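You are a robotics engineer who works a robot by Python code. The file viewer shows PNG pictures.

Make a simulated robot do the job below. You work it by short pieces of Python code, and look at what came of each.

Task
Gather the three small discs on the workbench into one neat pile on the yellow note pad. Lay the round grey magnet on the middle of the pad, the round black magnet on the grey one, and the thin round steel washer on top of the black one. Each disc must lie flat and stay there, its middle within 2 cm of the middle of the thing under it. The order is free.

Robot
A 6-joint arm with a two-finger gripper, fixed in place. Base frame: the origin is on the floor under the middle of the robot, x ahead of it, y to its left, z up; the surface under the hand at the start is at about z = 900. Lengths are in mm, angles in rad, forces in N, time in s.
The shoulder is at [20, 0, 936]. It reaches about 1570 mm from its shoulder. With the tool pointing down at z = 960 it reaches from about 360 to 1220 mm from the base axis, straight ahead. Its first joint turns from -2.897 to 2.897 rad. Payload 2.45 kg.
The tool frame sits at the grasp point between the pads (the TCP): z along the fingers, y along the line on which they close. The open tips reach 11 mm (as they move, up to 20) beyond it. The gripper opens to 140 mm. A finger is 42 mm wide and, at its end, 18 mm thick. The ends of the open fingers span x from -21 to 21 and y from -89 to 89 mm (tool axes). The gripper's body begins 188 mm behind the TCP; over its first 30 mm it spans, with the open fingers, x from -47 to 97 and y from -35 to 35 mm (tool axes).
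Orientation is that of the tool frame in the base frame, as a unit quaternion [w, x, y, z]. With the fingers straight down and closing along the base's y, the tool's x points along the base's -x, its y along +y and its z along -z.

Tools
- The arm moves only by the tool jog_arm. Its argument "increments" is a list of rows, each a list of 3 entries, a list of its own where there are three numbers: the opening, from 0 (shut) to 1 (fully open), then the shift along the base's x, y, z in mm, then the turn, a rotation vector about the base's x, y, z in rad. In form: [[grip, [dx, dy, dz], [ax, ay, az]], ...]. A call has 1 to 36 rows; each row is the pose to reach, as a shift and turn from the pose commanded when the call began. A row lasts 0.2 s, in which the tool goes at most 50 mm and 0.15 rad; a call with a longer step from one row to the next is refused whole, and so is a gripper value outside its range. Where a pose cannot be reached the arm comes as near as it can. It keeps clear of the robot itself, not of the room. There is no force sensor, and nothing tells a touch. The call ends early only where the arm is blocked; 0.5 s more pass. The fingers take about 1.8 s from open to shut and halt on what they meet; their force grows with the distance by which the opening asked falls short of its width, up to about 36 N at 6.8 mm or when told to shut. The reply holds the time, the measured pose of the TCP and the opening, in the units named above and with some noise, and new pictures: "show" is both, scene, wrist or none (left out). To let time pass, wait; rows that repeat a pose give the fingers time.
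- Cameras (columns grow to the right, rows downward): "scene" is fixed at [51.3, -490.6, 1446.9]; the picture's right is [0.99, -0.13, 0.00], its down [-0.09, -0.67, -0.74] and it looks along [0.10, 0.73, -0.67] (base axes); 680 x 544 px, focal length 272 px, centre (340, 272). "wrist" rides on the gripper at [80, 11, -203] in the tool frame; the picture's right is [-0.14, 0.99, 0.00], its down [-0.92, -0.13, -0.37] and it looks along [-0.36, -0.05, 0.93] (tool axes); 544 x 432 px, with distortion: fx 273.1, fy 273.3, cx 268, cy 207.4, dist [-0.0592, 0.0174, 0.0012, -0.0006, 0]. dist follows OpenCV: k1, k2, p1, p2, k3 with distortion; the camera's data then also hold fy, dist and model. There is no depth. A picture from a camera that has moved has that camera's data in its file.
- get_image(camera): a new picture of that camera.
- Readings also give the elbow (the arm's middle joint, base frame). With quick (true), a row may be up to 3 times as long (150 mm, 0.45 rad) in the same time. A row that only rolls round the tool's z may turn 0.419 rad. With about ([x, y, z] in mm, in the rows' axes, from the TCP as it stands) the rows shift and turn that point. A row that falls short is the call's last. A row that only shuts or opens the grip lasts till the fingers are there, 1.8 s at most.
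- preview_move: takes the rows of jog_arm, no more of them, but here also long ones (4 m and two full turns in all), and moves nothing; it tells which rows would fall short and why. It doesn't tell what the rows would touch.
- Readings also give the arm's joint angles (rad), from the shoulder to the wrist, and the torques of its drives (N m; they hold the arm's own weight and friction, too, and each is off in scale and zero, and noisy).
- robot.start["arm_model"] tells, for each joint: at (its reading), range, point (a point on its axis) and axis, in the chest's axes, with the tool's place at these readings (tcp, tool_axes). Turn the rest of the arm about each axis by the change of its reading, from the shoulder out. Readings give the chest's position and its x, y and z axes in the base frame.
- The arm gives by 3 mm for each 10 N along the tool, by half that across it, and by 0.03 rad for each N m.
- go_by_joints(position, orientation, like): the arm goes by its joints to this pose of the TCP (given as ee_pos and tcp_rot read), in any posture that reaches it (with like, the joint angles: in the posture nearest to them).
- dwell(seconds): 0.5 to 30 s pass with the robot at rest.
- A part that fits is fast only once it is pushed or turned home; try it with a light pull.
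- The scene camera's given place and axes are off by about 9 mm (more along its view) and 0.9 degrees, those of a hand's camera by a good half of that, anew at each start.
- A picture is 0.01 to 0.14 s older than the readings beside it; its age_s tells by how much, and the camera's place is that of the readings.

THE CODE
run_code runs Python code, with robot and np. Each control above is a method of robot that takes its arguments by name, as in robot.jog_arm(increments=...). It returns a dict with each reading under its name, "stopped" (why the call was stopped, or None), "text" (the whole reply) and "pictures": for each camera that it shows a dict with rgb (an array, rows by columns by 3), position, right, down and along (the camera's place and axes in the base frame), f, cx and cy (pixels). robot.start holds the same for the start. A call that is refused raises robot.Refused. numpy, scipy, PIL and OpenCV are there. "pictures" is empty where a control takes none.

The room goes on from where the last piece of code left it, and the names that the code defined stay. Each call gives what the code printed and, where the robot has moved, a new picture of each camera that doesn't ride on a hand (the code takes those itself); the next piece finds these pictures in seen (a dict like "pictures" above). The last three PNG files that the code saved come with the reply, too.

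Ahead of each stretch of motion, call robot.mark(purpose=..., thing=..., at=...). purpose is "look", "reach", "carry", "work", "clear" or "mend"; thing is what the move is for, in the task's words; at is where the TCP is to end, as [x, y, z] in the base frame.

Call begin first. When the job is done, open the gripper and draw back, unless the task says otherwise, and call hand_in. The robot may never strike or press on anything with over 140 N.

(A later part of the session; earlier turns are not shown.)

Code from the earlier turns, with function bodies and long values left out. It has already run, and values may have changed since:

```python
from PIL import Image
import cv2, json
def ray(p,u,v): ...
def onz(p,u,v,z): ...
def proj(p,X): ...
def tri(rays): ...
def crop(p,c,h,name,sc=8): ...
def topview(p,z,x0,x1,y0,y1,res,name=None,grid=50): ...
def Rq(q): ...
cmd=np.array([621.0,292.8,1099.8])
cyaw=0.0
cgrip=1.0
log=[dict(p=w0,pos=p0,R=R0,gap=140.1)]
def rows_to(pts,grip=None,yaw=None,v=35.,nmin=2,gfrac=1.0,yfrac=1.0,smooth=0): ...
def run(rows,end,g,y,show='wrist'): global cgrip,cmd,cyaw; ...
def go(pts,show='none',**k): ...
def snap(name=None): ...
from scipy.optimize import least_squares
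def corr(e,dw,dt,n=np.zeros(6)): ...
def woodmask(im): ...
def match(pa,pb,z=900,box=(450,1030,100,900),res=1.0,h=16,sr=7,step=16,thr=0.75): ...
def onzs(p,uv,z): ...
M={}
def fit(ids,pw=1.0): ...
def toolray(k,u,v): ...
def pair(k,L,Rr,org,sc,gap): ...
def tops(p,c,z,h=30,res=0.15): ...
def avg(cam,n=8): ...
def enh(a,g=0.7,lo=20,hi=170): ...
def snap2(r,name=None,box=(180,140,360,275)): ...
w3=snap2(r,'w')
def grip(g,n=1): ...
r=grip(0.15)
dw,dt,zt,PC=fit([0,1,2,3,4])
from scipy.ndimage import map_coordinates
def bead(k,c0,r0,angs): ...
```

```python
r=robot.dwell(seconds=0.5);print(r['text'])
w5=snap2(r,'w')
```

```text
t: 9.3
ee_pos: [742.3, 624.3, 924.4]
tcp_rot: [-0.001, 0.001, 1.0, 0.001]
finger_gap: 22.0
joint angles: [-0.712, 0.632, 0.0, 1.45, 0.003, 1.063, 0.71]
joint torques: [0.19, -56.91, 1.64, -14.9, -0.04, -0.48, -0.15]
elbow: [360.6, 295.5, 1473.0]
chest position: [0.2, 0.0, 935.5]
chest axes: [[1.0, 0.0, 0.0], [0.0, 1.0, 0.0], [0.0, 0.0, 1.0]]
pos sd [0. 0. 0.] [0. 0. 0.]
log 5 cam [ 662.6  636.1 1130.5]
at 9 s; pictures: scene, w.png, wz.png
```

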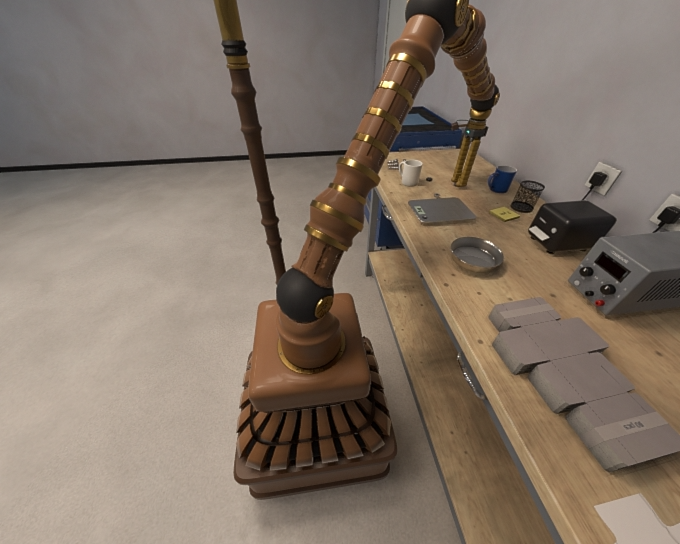

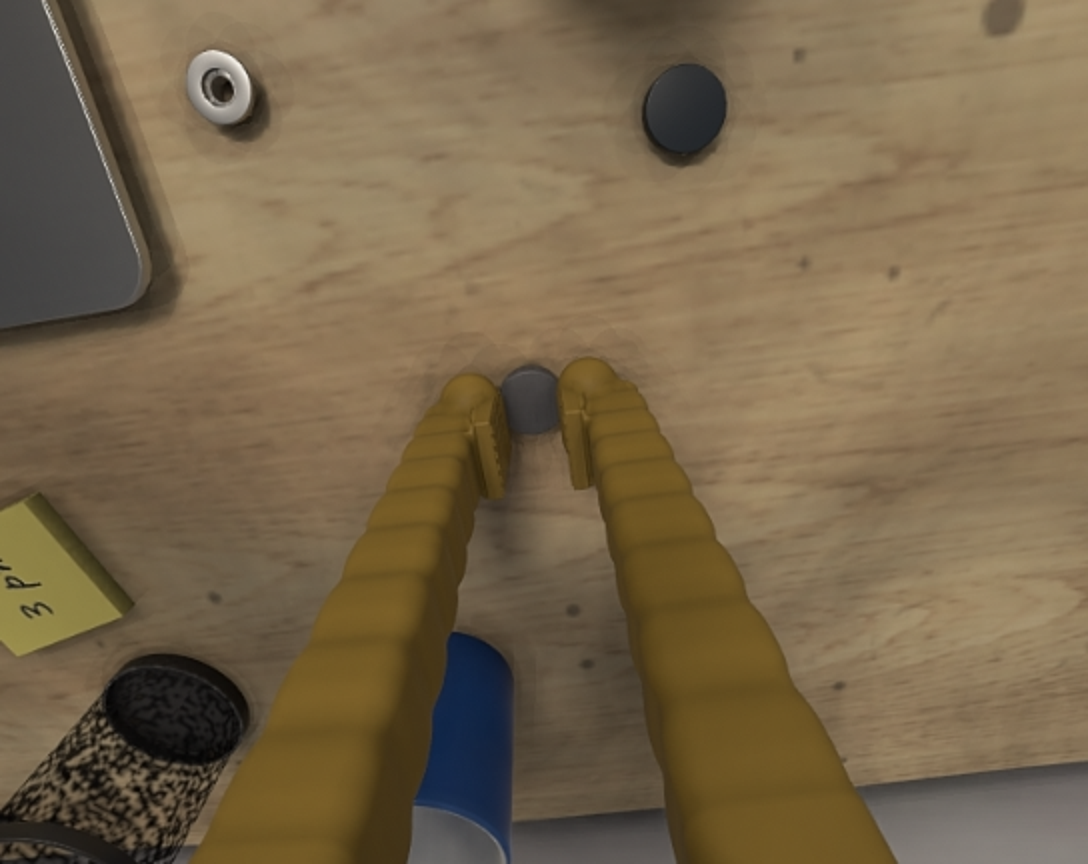

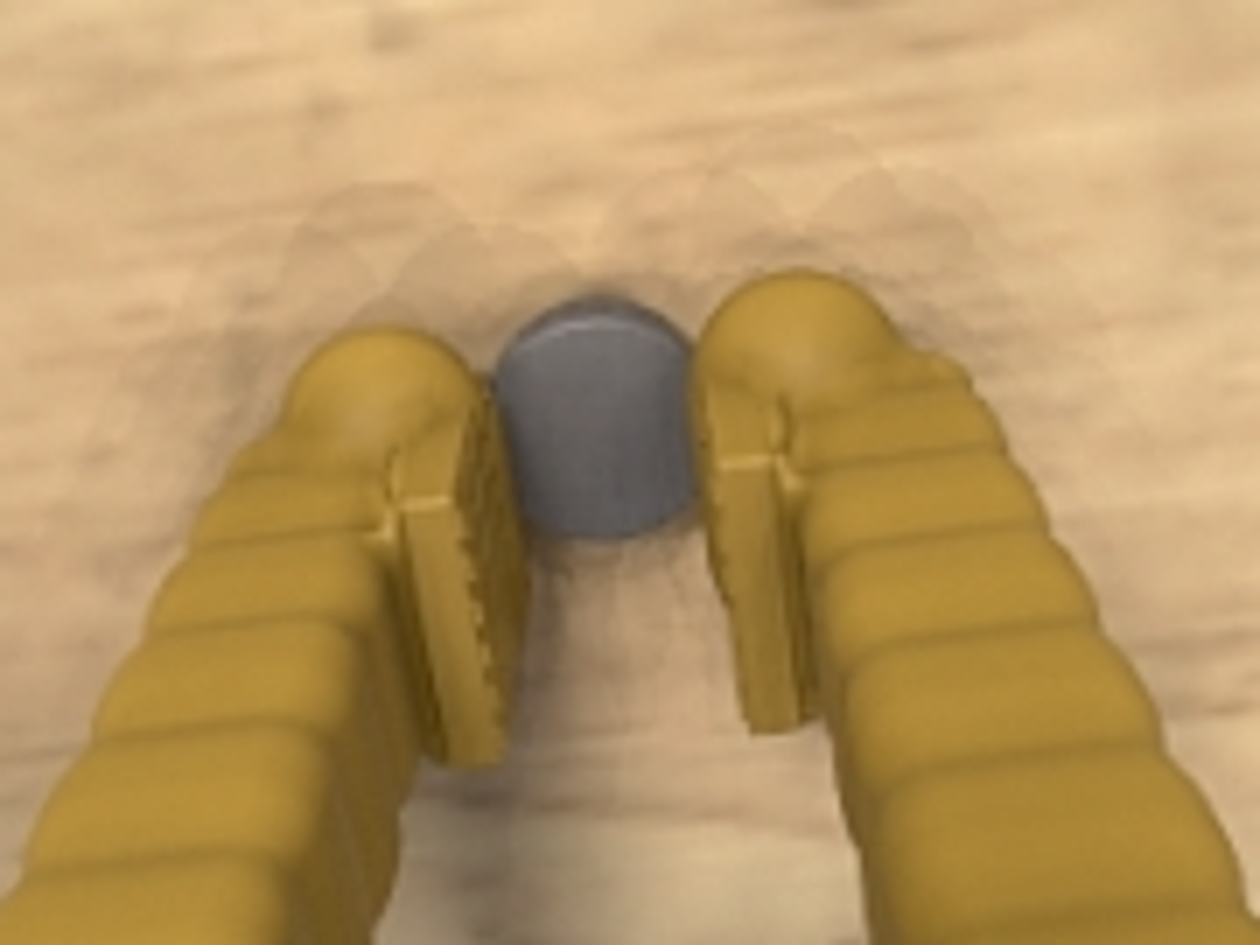

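```python
robot.mark(purpose='mend',thing='round grey magnet',at=[742,623.5,917])
r=run([[0.265,[0,0,0],[0,0,0]],[0.265,[-0.5,0,-1.2],[0,0,0]],[0.265,[-1,0,-2.5],[0,0,0]]],cmd+[-1,0,-2.5],0.265,0,show='none')
w6=snap2(r,'w')
```

```text
cmd [742.5 623.5 917. ] stopped None
{'t': 10.6, 'ee_pos': [742.2, 625.2, 919.4], 'tcp_rot': [0.0, 0.0, 1.0, 0.0], 'finger_gap': 36.6, 'joint torques': [2.04, -61.38, 0.22, -15.59, -0.33, 0.95, 0.09]}
pos sd [0. 0. 0.] [0. 0. 0.]
log 6 cam [ 661.6  635.7 1123.4]
at 11 s; pictures: scene, w.png, wz.png
```

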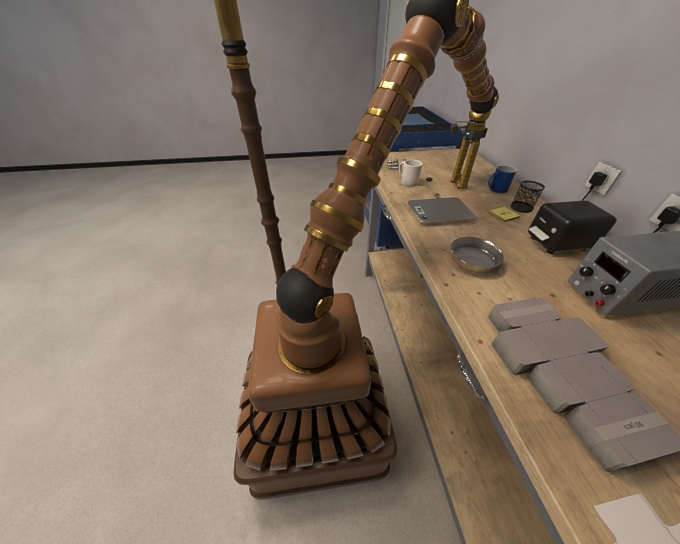

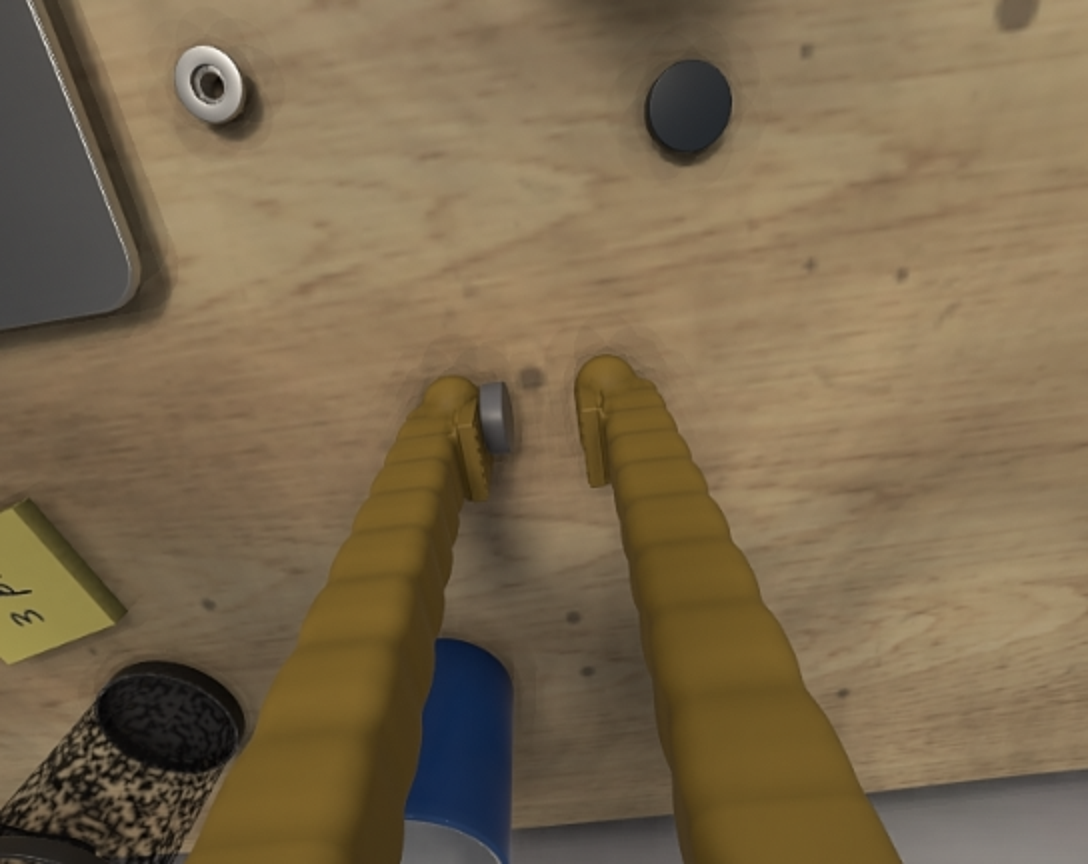

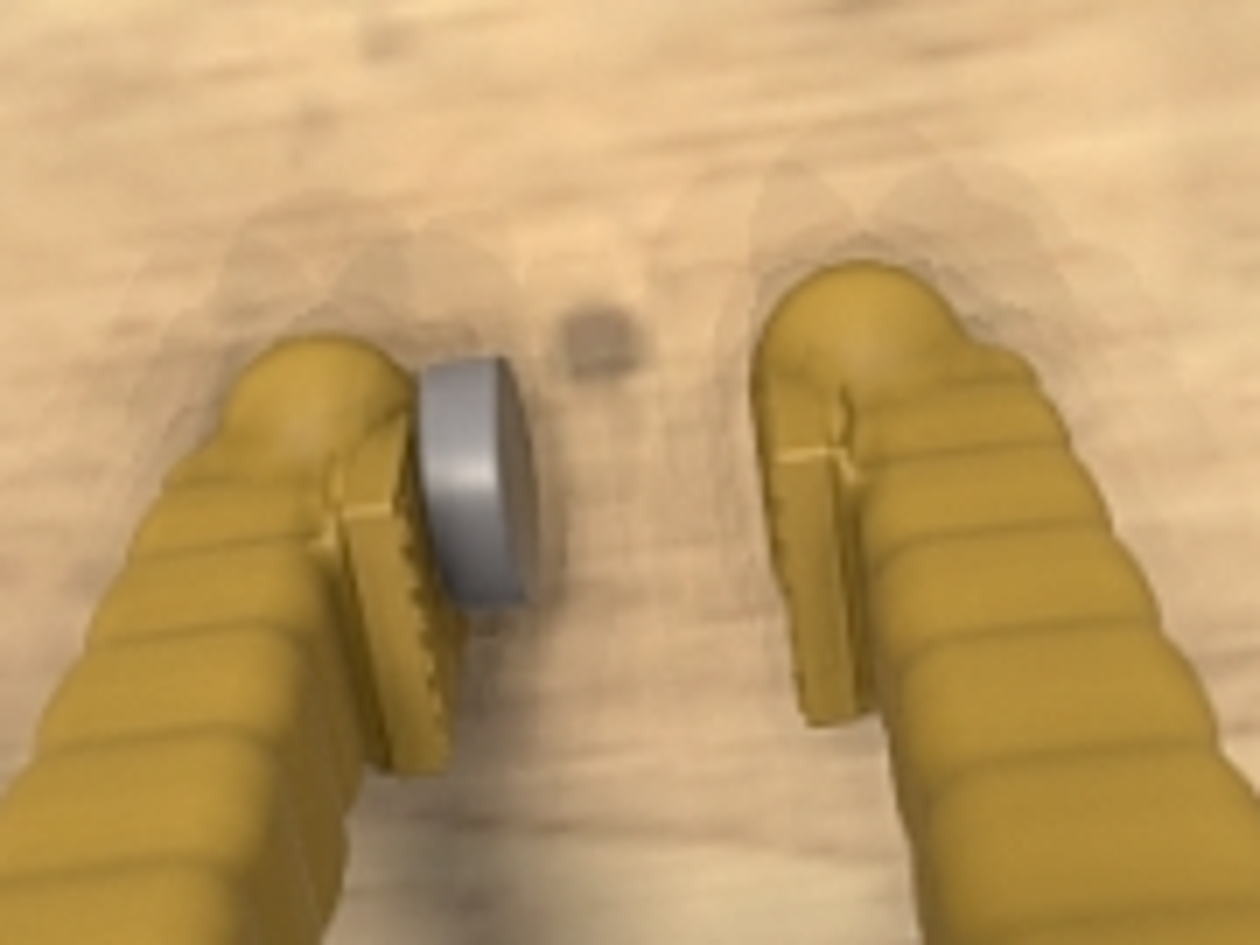

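```python
for pr in ((3,6),(4,6),(1,6)):
    M[pr]=match(corr(log[pr[0]],dw,dt),corr(log[pr[1]],dw,dt),step=26);print(pr,len(M[pr]))
dw,dt,zt,PC=fit([0,1,2,3,4,6])
print({k:PC[k]['position'].round(2) for k in PC})
def cyl(c,n,R,T):
    n=np.array(n,float);n/=np.linalg.norm(n);a=np.cross(n,[1,0,0.01]);a/=np.linalg.norm(a);b=np.cross(n,a)
    t=np.linspace(0,2*np.pi,73)[:,None]
    return [np.array(c)+s*n*T/2+R*(np.cos(t)*a+np.sin(t)*b) for s in(1,-1)]
def overlay(p,curves,box,sc=14,name='o.png'):
    im=np.array(Image.fromarray(enh(p['rgb'],0.9,5,170)).crop(box).resize(((box[2]-box[0])*sc,(box[3]-box[1])*sc),Image.BICUBIC))
    for cv,col in zip(curves,[(255,0,0),(0,255,0),(0,0,255),(0,255,255)]*5):
        uv=((proj(p,cv)+.5-box[:2])*sc).round().astype(np.int32)
        cv2.polylines(im,[uv],False,col,1,cv2.LINE_AA)
    if name: Image.fromarray(im).save(name)
    return im
zp=lambda u,v:np.array([180+u/7-.5,140+v/7-.5])
face=[zp(*q) for q in ((500,357),(515,375),(531,430),(538,500),(535,565),(524,602),(508,560),(499,490),(496,420))]
back=[zp(*q) for q in ((421,368),(420,430),(427,500),(441,570),(460,609))]
def mk(x):
    n=np.array([np.sin(x[3]),np.cos(x[2]),np.sin(x[2])]);T=x[4]
    cz=zt+15*np.cos(x[2])+T/2*abs(np.sin(x[2]))
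    return cyl([x[0],x[1],cz],n,15,T)
def dist(uv,q):
    a,b=uv[:-1],uv[1:];t=np.clip(((q-a)*(b-a)).sum(1)/((b-a)**2).sum(1),0,1)[:,None]
    return np.linalg.norm(a+t*(b-a)-q,axis=1).min()
def f(x):
    A,B=[proj(PC[6],c) for c in mk(x)]
    return [dist(A,q) for q in face]+[dist(B,q) for q in back]
s=least_squares(f,[743,608,0.01,0.0,8]);print(s.x,s.fun.round(2))
a=overlay(PC[6],mk(s.x),(215,175,305,250),name=None);b=overlay(PC[6],[],(215,175,305,250),name='b.png');Image.fromarray(a).save('o.png')
```

```text
(3, 6) 117
(4, 6) 117
(1, 6) 100
dw [-0.005   0.0007  0.0021] [0.0011 0.001  0.0016] dt [-0.02 -0.2  -0.07] [3.   3.   2.87] z 899.03 2.88 cost 89.74819140176088 2967
0 [-0.08  0.04  0.03] [ 0.0002 -0.0005  0.    ]
1 [0.2  0.89 0.07] [ 0.0012  0.0004 -0.0002]
2 [ 0.05 -0.22  0.02] [-0.0008  0.0003  0.0009]
3 [-0.32 -0.24  0.24] [-0.0015  0.0005  0.0004]
4 [-0.03 -0.4  -0.68] [ 0.0012  0.     -0.0008]
6 [ 0.18 -0.07  0.33] [-0.0003 -0.0009 -0.0004]
{0: array([ 539.94,  303.64, 1303.8 ]), 1: array([ 702.72,  593.39, 1204.04]), 2: array([ 707.26,  600.28, 1123.69]), 3: array([ 661.5 ,  636.06, 1123.71]), 4: array([ 662.48,  635.5 , 1129.88]), 6: array([ 661.8 ,  635.42, 1123.79])}
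[7.43526109e+02 6.07799129e+02 4.73196845e-02 1.67456767e-02
 8.34344464e+00] [0.24 0.3  0.37 0.29 0.33 0.19 0.33 0.03 0.25 0.66 0.07 0.25 0.42 0.05]
at 11 s; pictures: b.png, o.png
```

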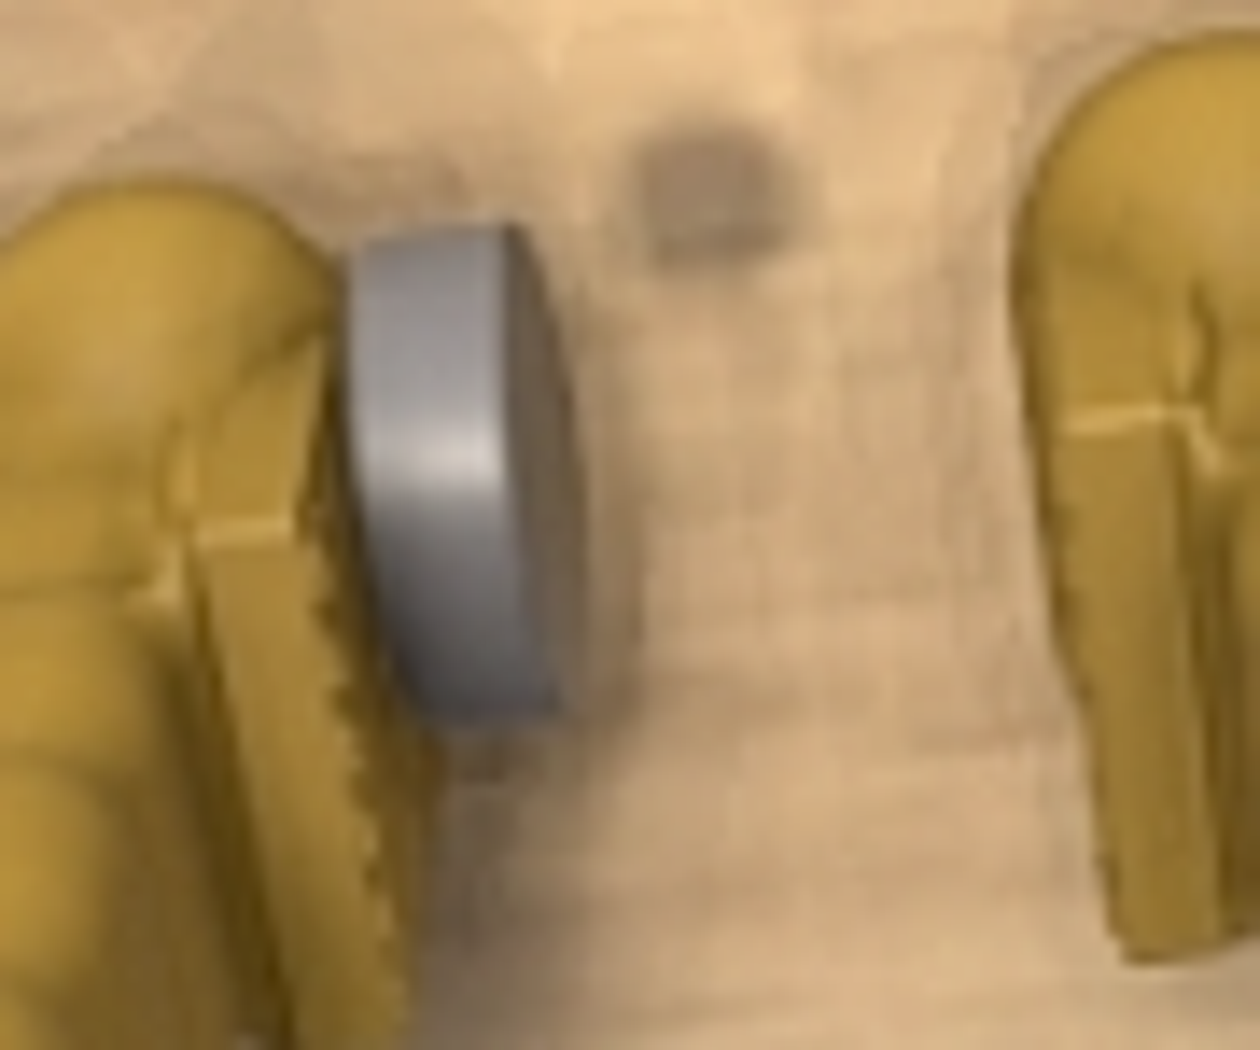

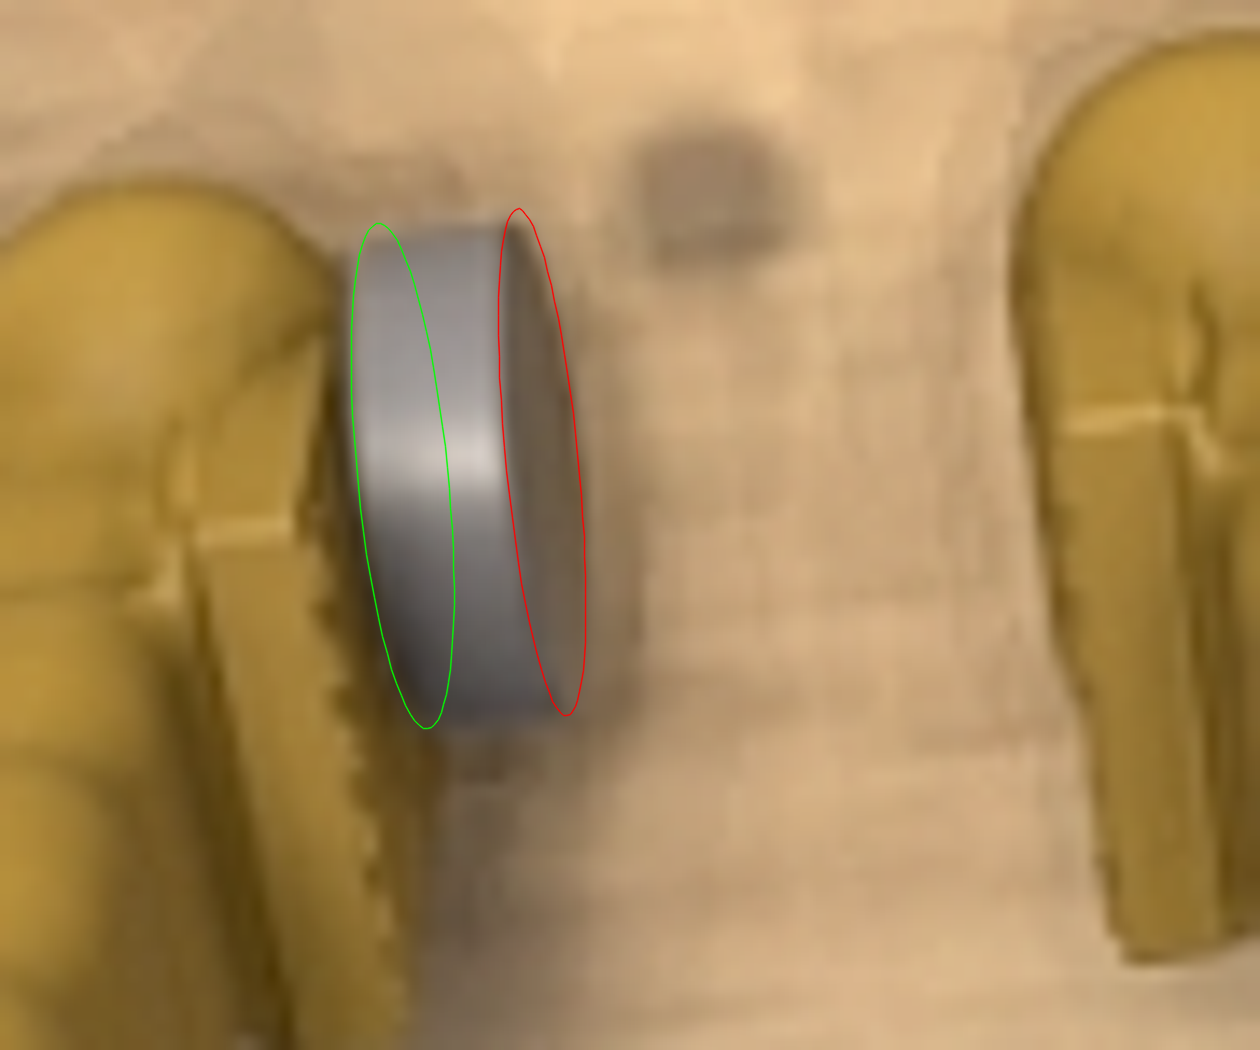

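```python
p=avg('wrist',2);d=np.abs(p['rgb'].astype(float)-w6['rgb'])[180:240,235:290].mean();print('change',d)
if d<3:
    robot.mark(purpose='mend',thing='round grey magnet',at=[741.5,610,921.5])
    g=0.265
    rows=[[g,[0,-1,4],[0,0,0]],[g,[-0.5,-7,4.5],[0,0,0]],[g,[-1,-13.5,4.5],[0,0,0]],[g,[-1,-13.5,4.5],[0,0,0]],[0.028,[-1,-13.5,4.5],[0,0,0]]]
    r=run(rows,cmd+[-1,-13.5,4.5],0.028,0,show='none')
    w7=snap2(r,'w')
```

```text
pos sd [0. 0. 0.] [0. 0. 0.]
change 2.079090909090909
cmd [741.5 610.  921.5] stopped None
{'t': 13.2, 'ee_pos': [739.6, 610.5, 920.9], 'tcp_rot': [0.0, 0.0, 1.0, 0.001], 'finger_gap': 9.2, 'joint torques': [0.78, -70.3, -0.46, -22.72, 0.19, 0.15, 0.09]}
pos sd [0. 0. 0.] [0. 0. 0.]
log 7 cam [ 659.   621.  1126.1]
at 13 s; pictures: scene, w.png, wz.png
```

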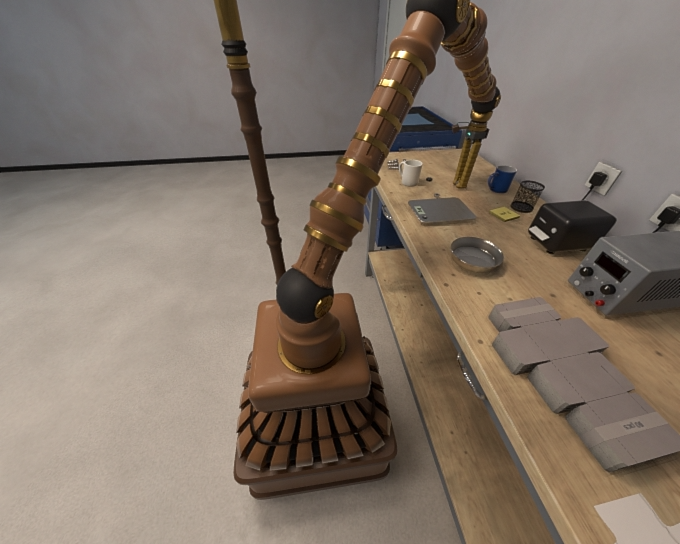

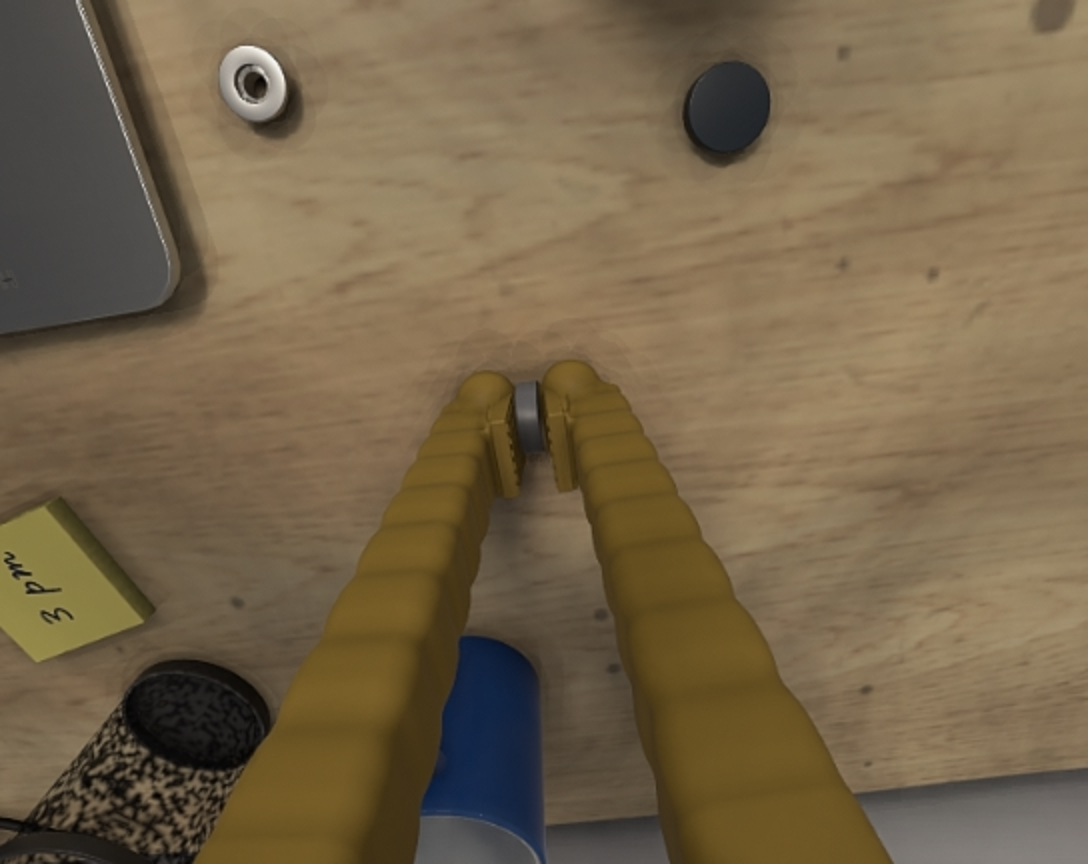

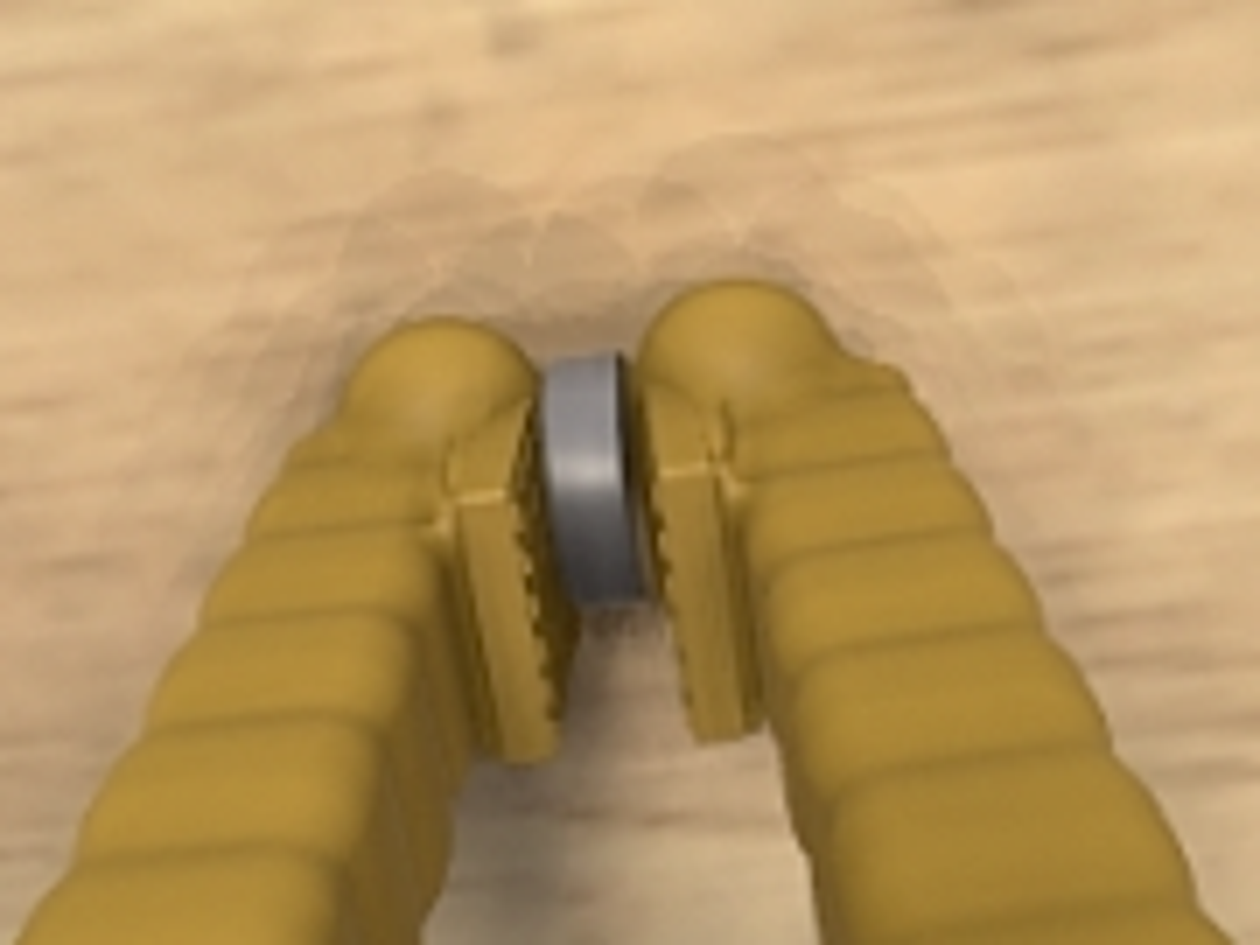

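```python
robot.mark(purpose='carry',thing='round grey magnet',at=[803.5,326,931.5])
r=go([[741.5,610,972],[803.5,326,972],[803.5,326,931.5]],smooth=32,v=30)
w8=snap2(r,'w')
topview(corr(log[-1],dw,dt),909.3,740,870,270,410,0.14,'t.png',grid=10);
```

```text
cmd [803.5 326.  931.5] stopped None
{'t': 16.7, 'ee_pos': [802.7, 328.5, 930.8], 'tcp_rot': [0.0, 0.0, 1.0, 0.0], 'finger_gap': 8.6, 'joint torques': [-1.2, -58.3, 0.68, -20.79, 0.11, 0.04, -0.23]}
pos sd [0. 0. 0.] [0. 0. 0.]
log 8 cam [ 722.8  337.8 1135.5]
at 17 s; pictures: scene, w.png, wz.png, t.png
```

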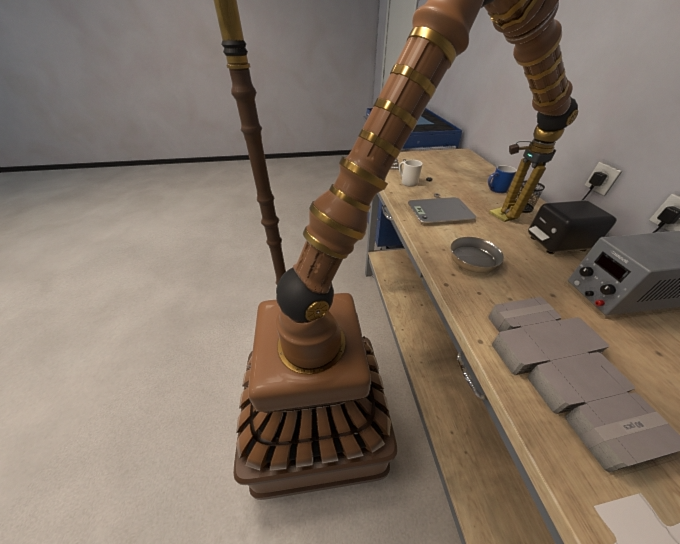

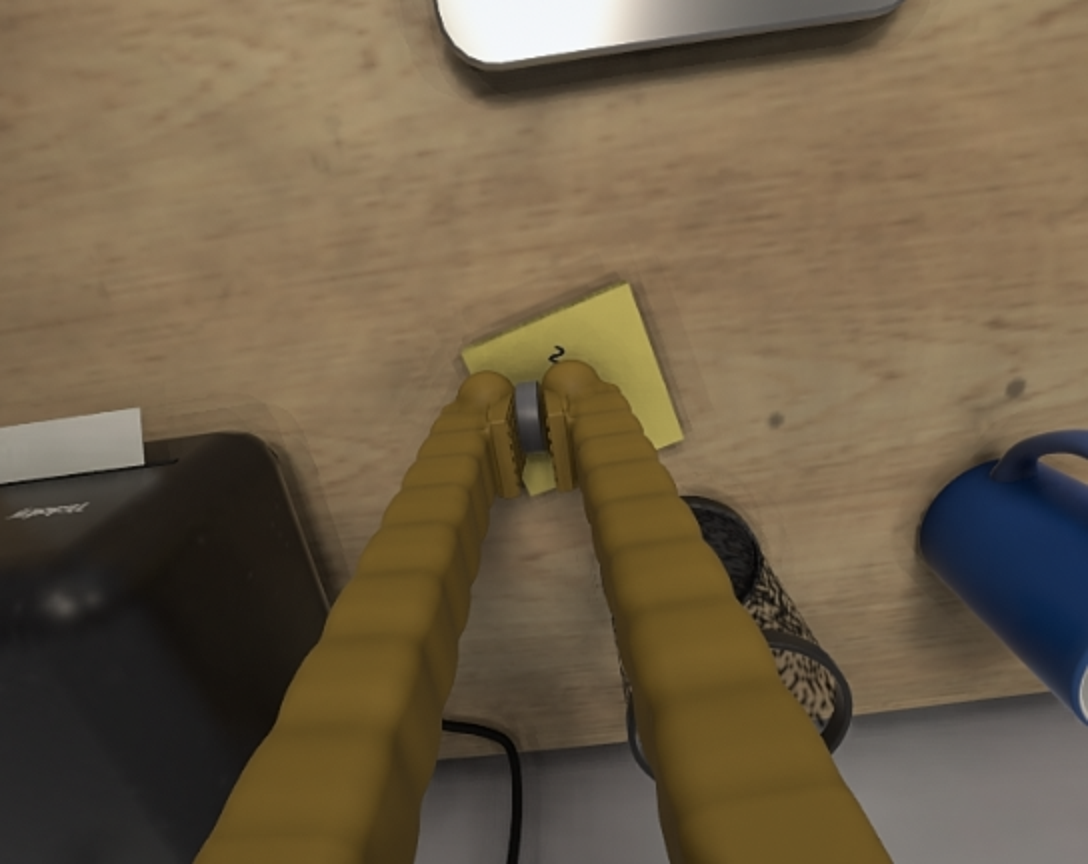

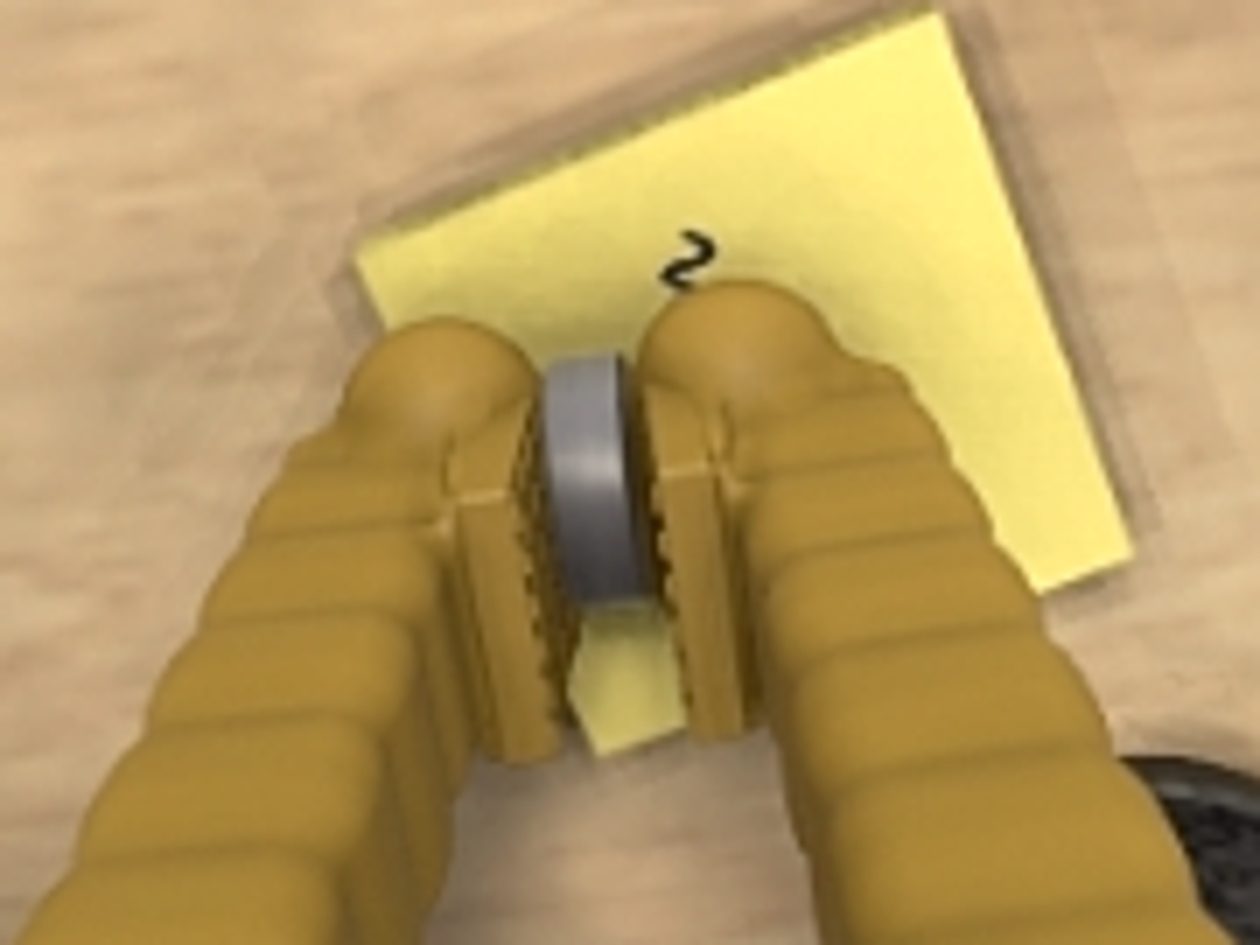

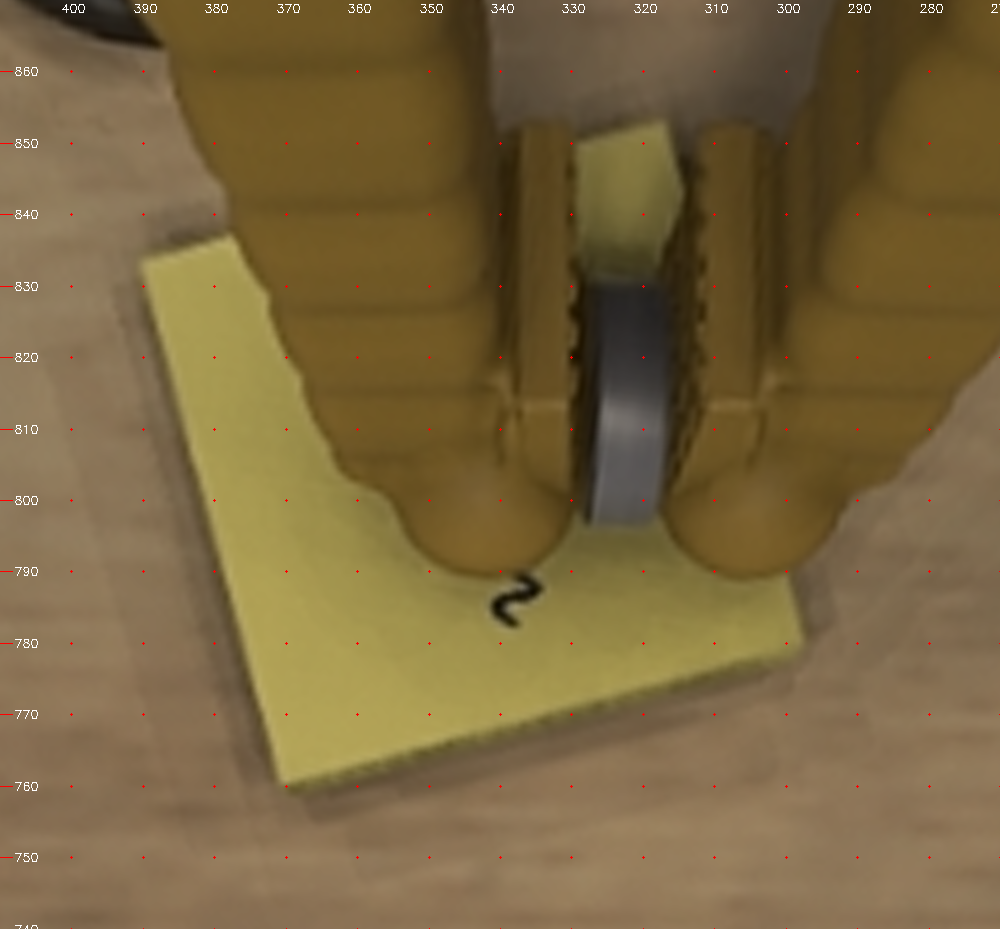

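```python
robot.mark(purpose='work',thing='round grey magnet',at=[804,357,944])
g=0.345
rows=[[g,[0,0,0],[0,0,0]]]+[[g,[0.5,y,z],[0,0,0]] for y,z in ((2,4),(8,10),(15,12.5),(20,12.5),(24,12.5),(27.5,12.5),(30,12.5),(31,12.5))]
r=run(rows,cmd+[0.5,31,12.5],g,0,show='none')
w9=snap2(r,'w')
topview(corr(log[-1],dw,dt),917.3,740,870,270,410,0.14,'t.png',grid=10);
```

```text
cmd [804. 357. 944.] stopped None
{'t': 19.6, 'ee_pos': [804.3, 357.1, 942.3], 'tcp_rot': [0.0, 0.0, 1.0, 0.0], 'finger_gap': 47.6, 'joint torques': [-0.65, -60.91, 0.37, -20.48, 0.17, 0.41, -0.11]}
pos sd [0. 0. 0.] [0. 0. 0.]
log 9 cam [ 723.4  368.  1148.1]
at 20 s; pictures: scene, w.png, wz.png, t.png
```

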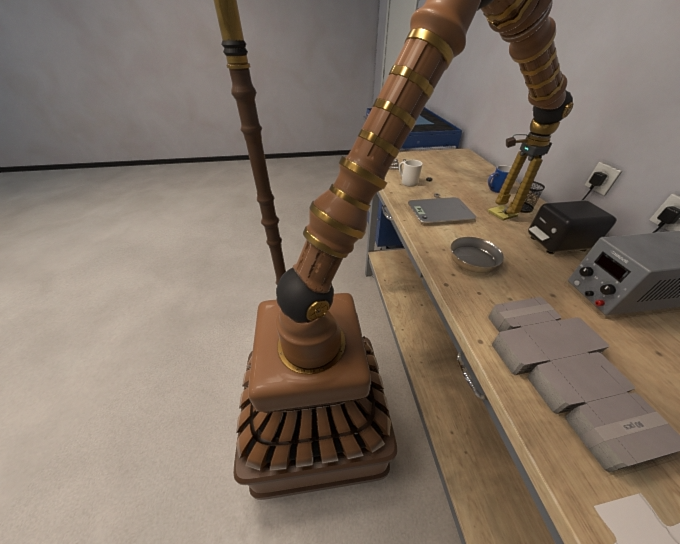

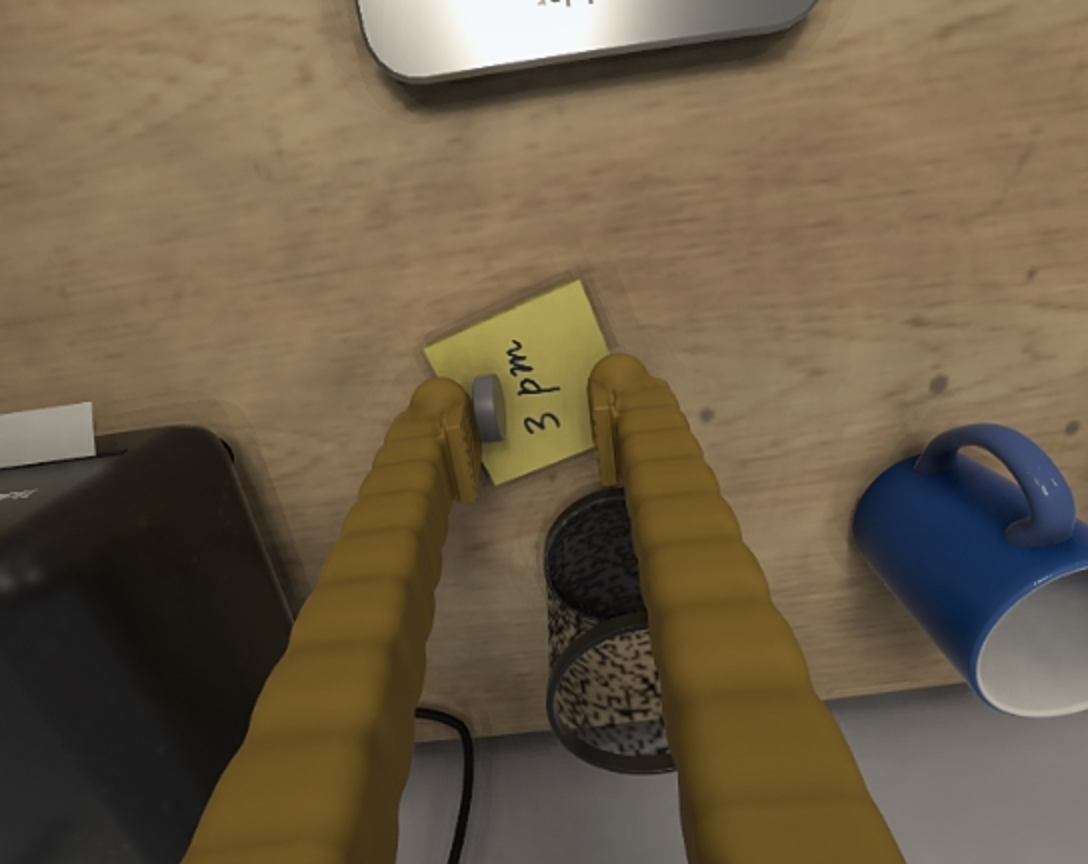

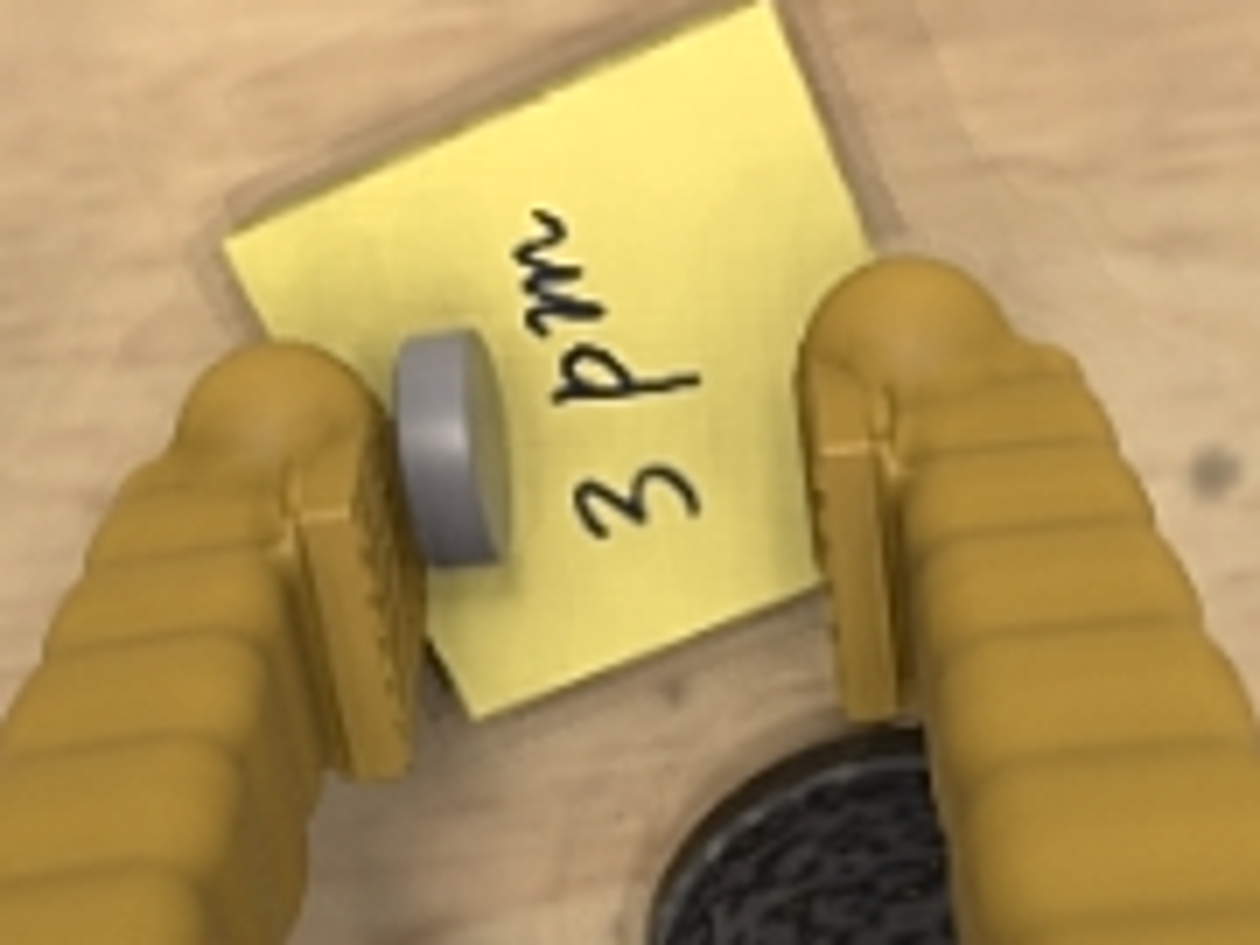

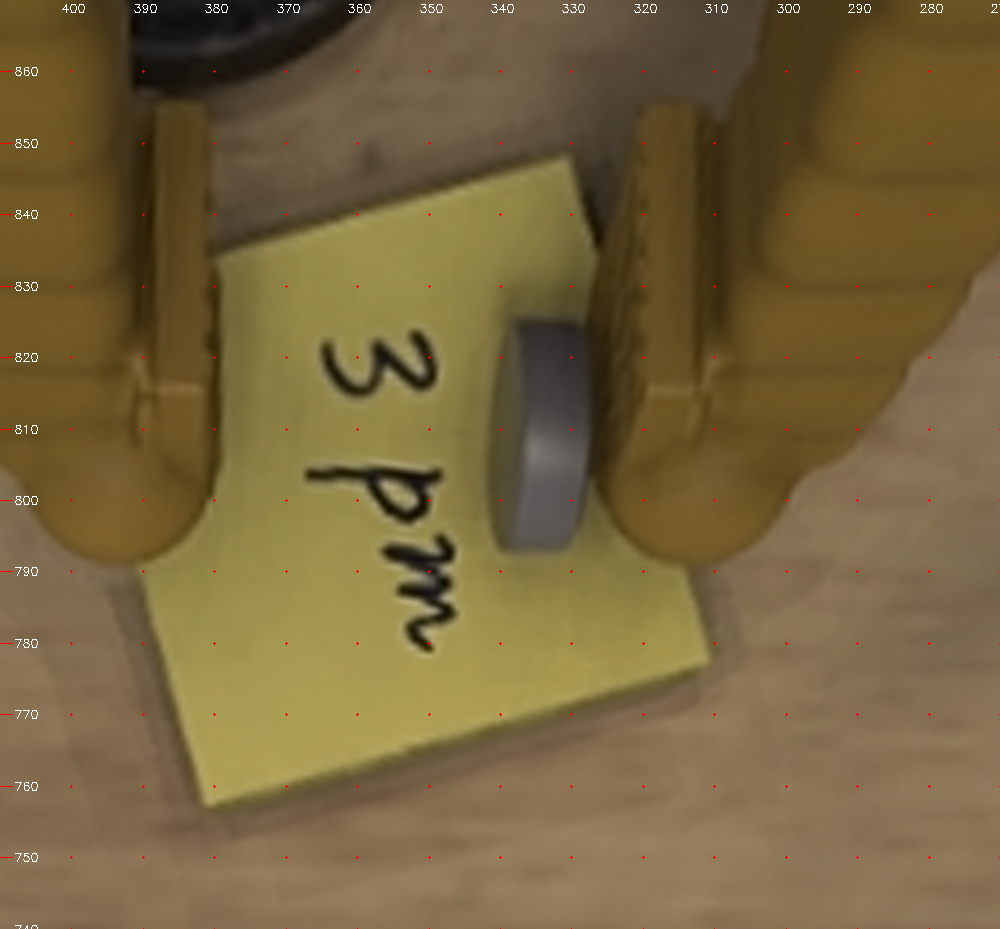

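```python
robot.mark(purpose='work',thing='round grey magnet',at=[804,368,948])
rows=[[cgrip,[0,y,z],[0,0,0]] for y,z in ((2,1.5),(5,3),(8.5,4),(11,4))]
r=run(rows,cmd+[0,11,4],cgrip,0,show='none')
w10=snap2(r,'w')
topview(corr(log[-1],dw,dt),917.3,740,870,280,420,0.14,'t.png',grid=10);
```

```text
cmd [804. 368. 948.] stopped None
{'t': 20.9, 'ee_pos': [804.9, 368.2, 946.9], 'tcp_rot': [0.0, 0.0, 1.0, 0.0], 'finger_gap': 47.6, 'joint torques': [0.84, -61.77, -0.91, -22.18, 0.15, 0.48, -0.18]}
pos sd [0. 0. 0.] [0. 0. 0.]
log 10 cam [ 723.8  379.5 1151.6]
at 21 s; pictures: scene, w.png, wz.png, t.png
```

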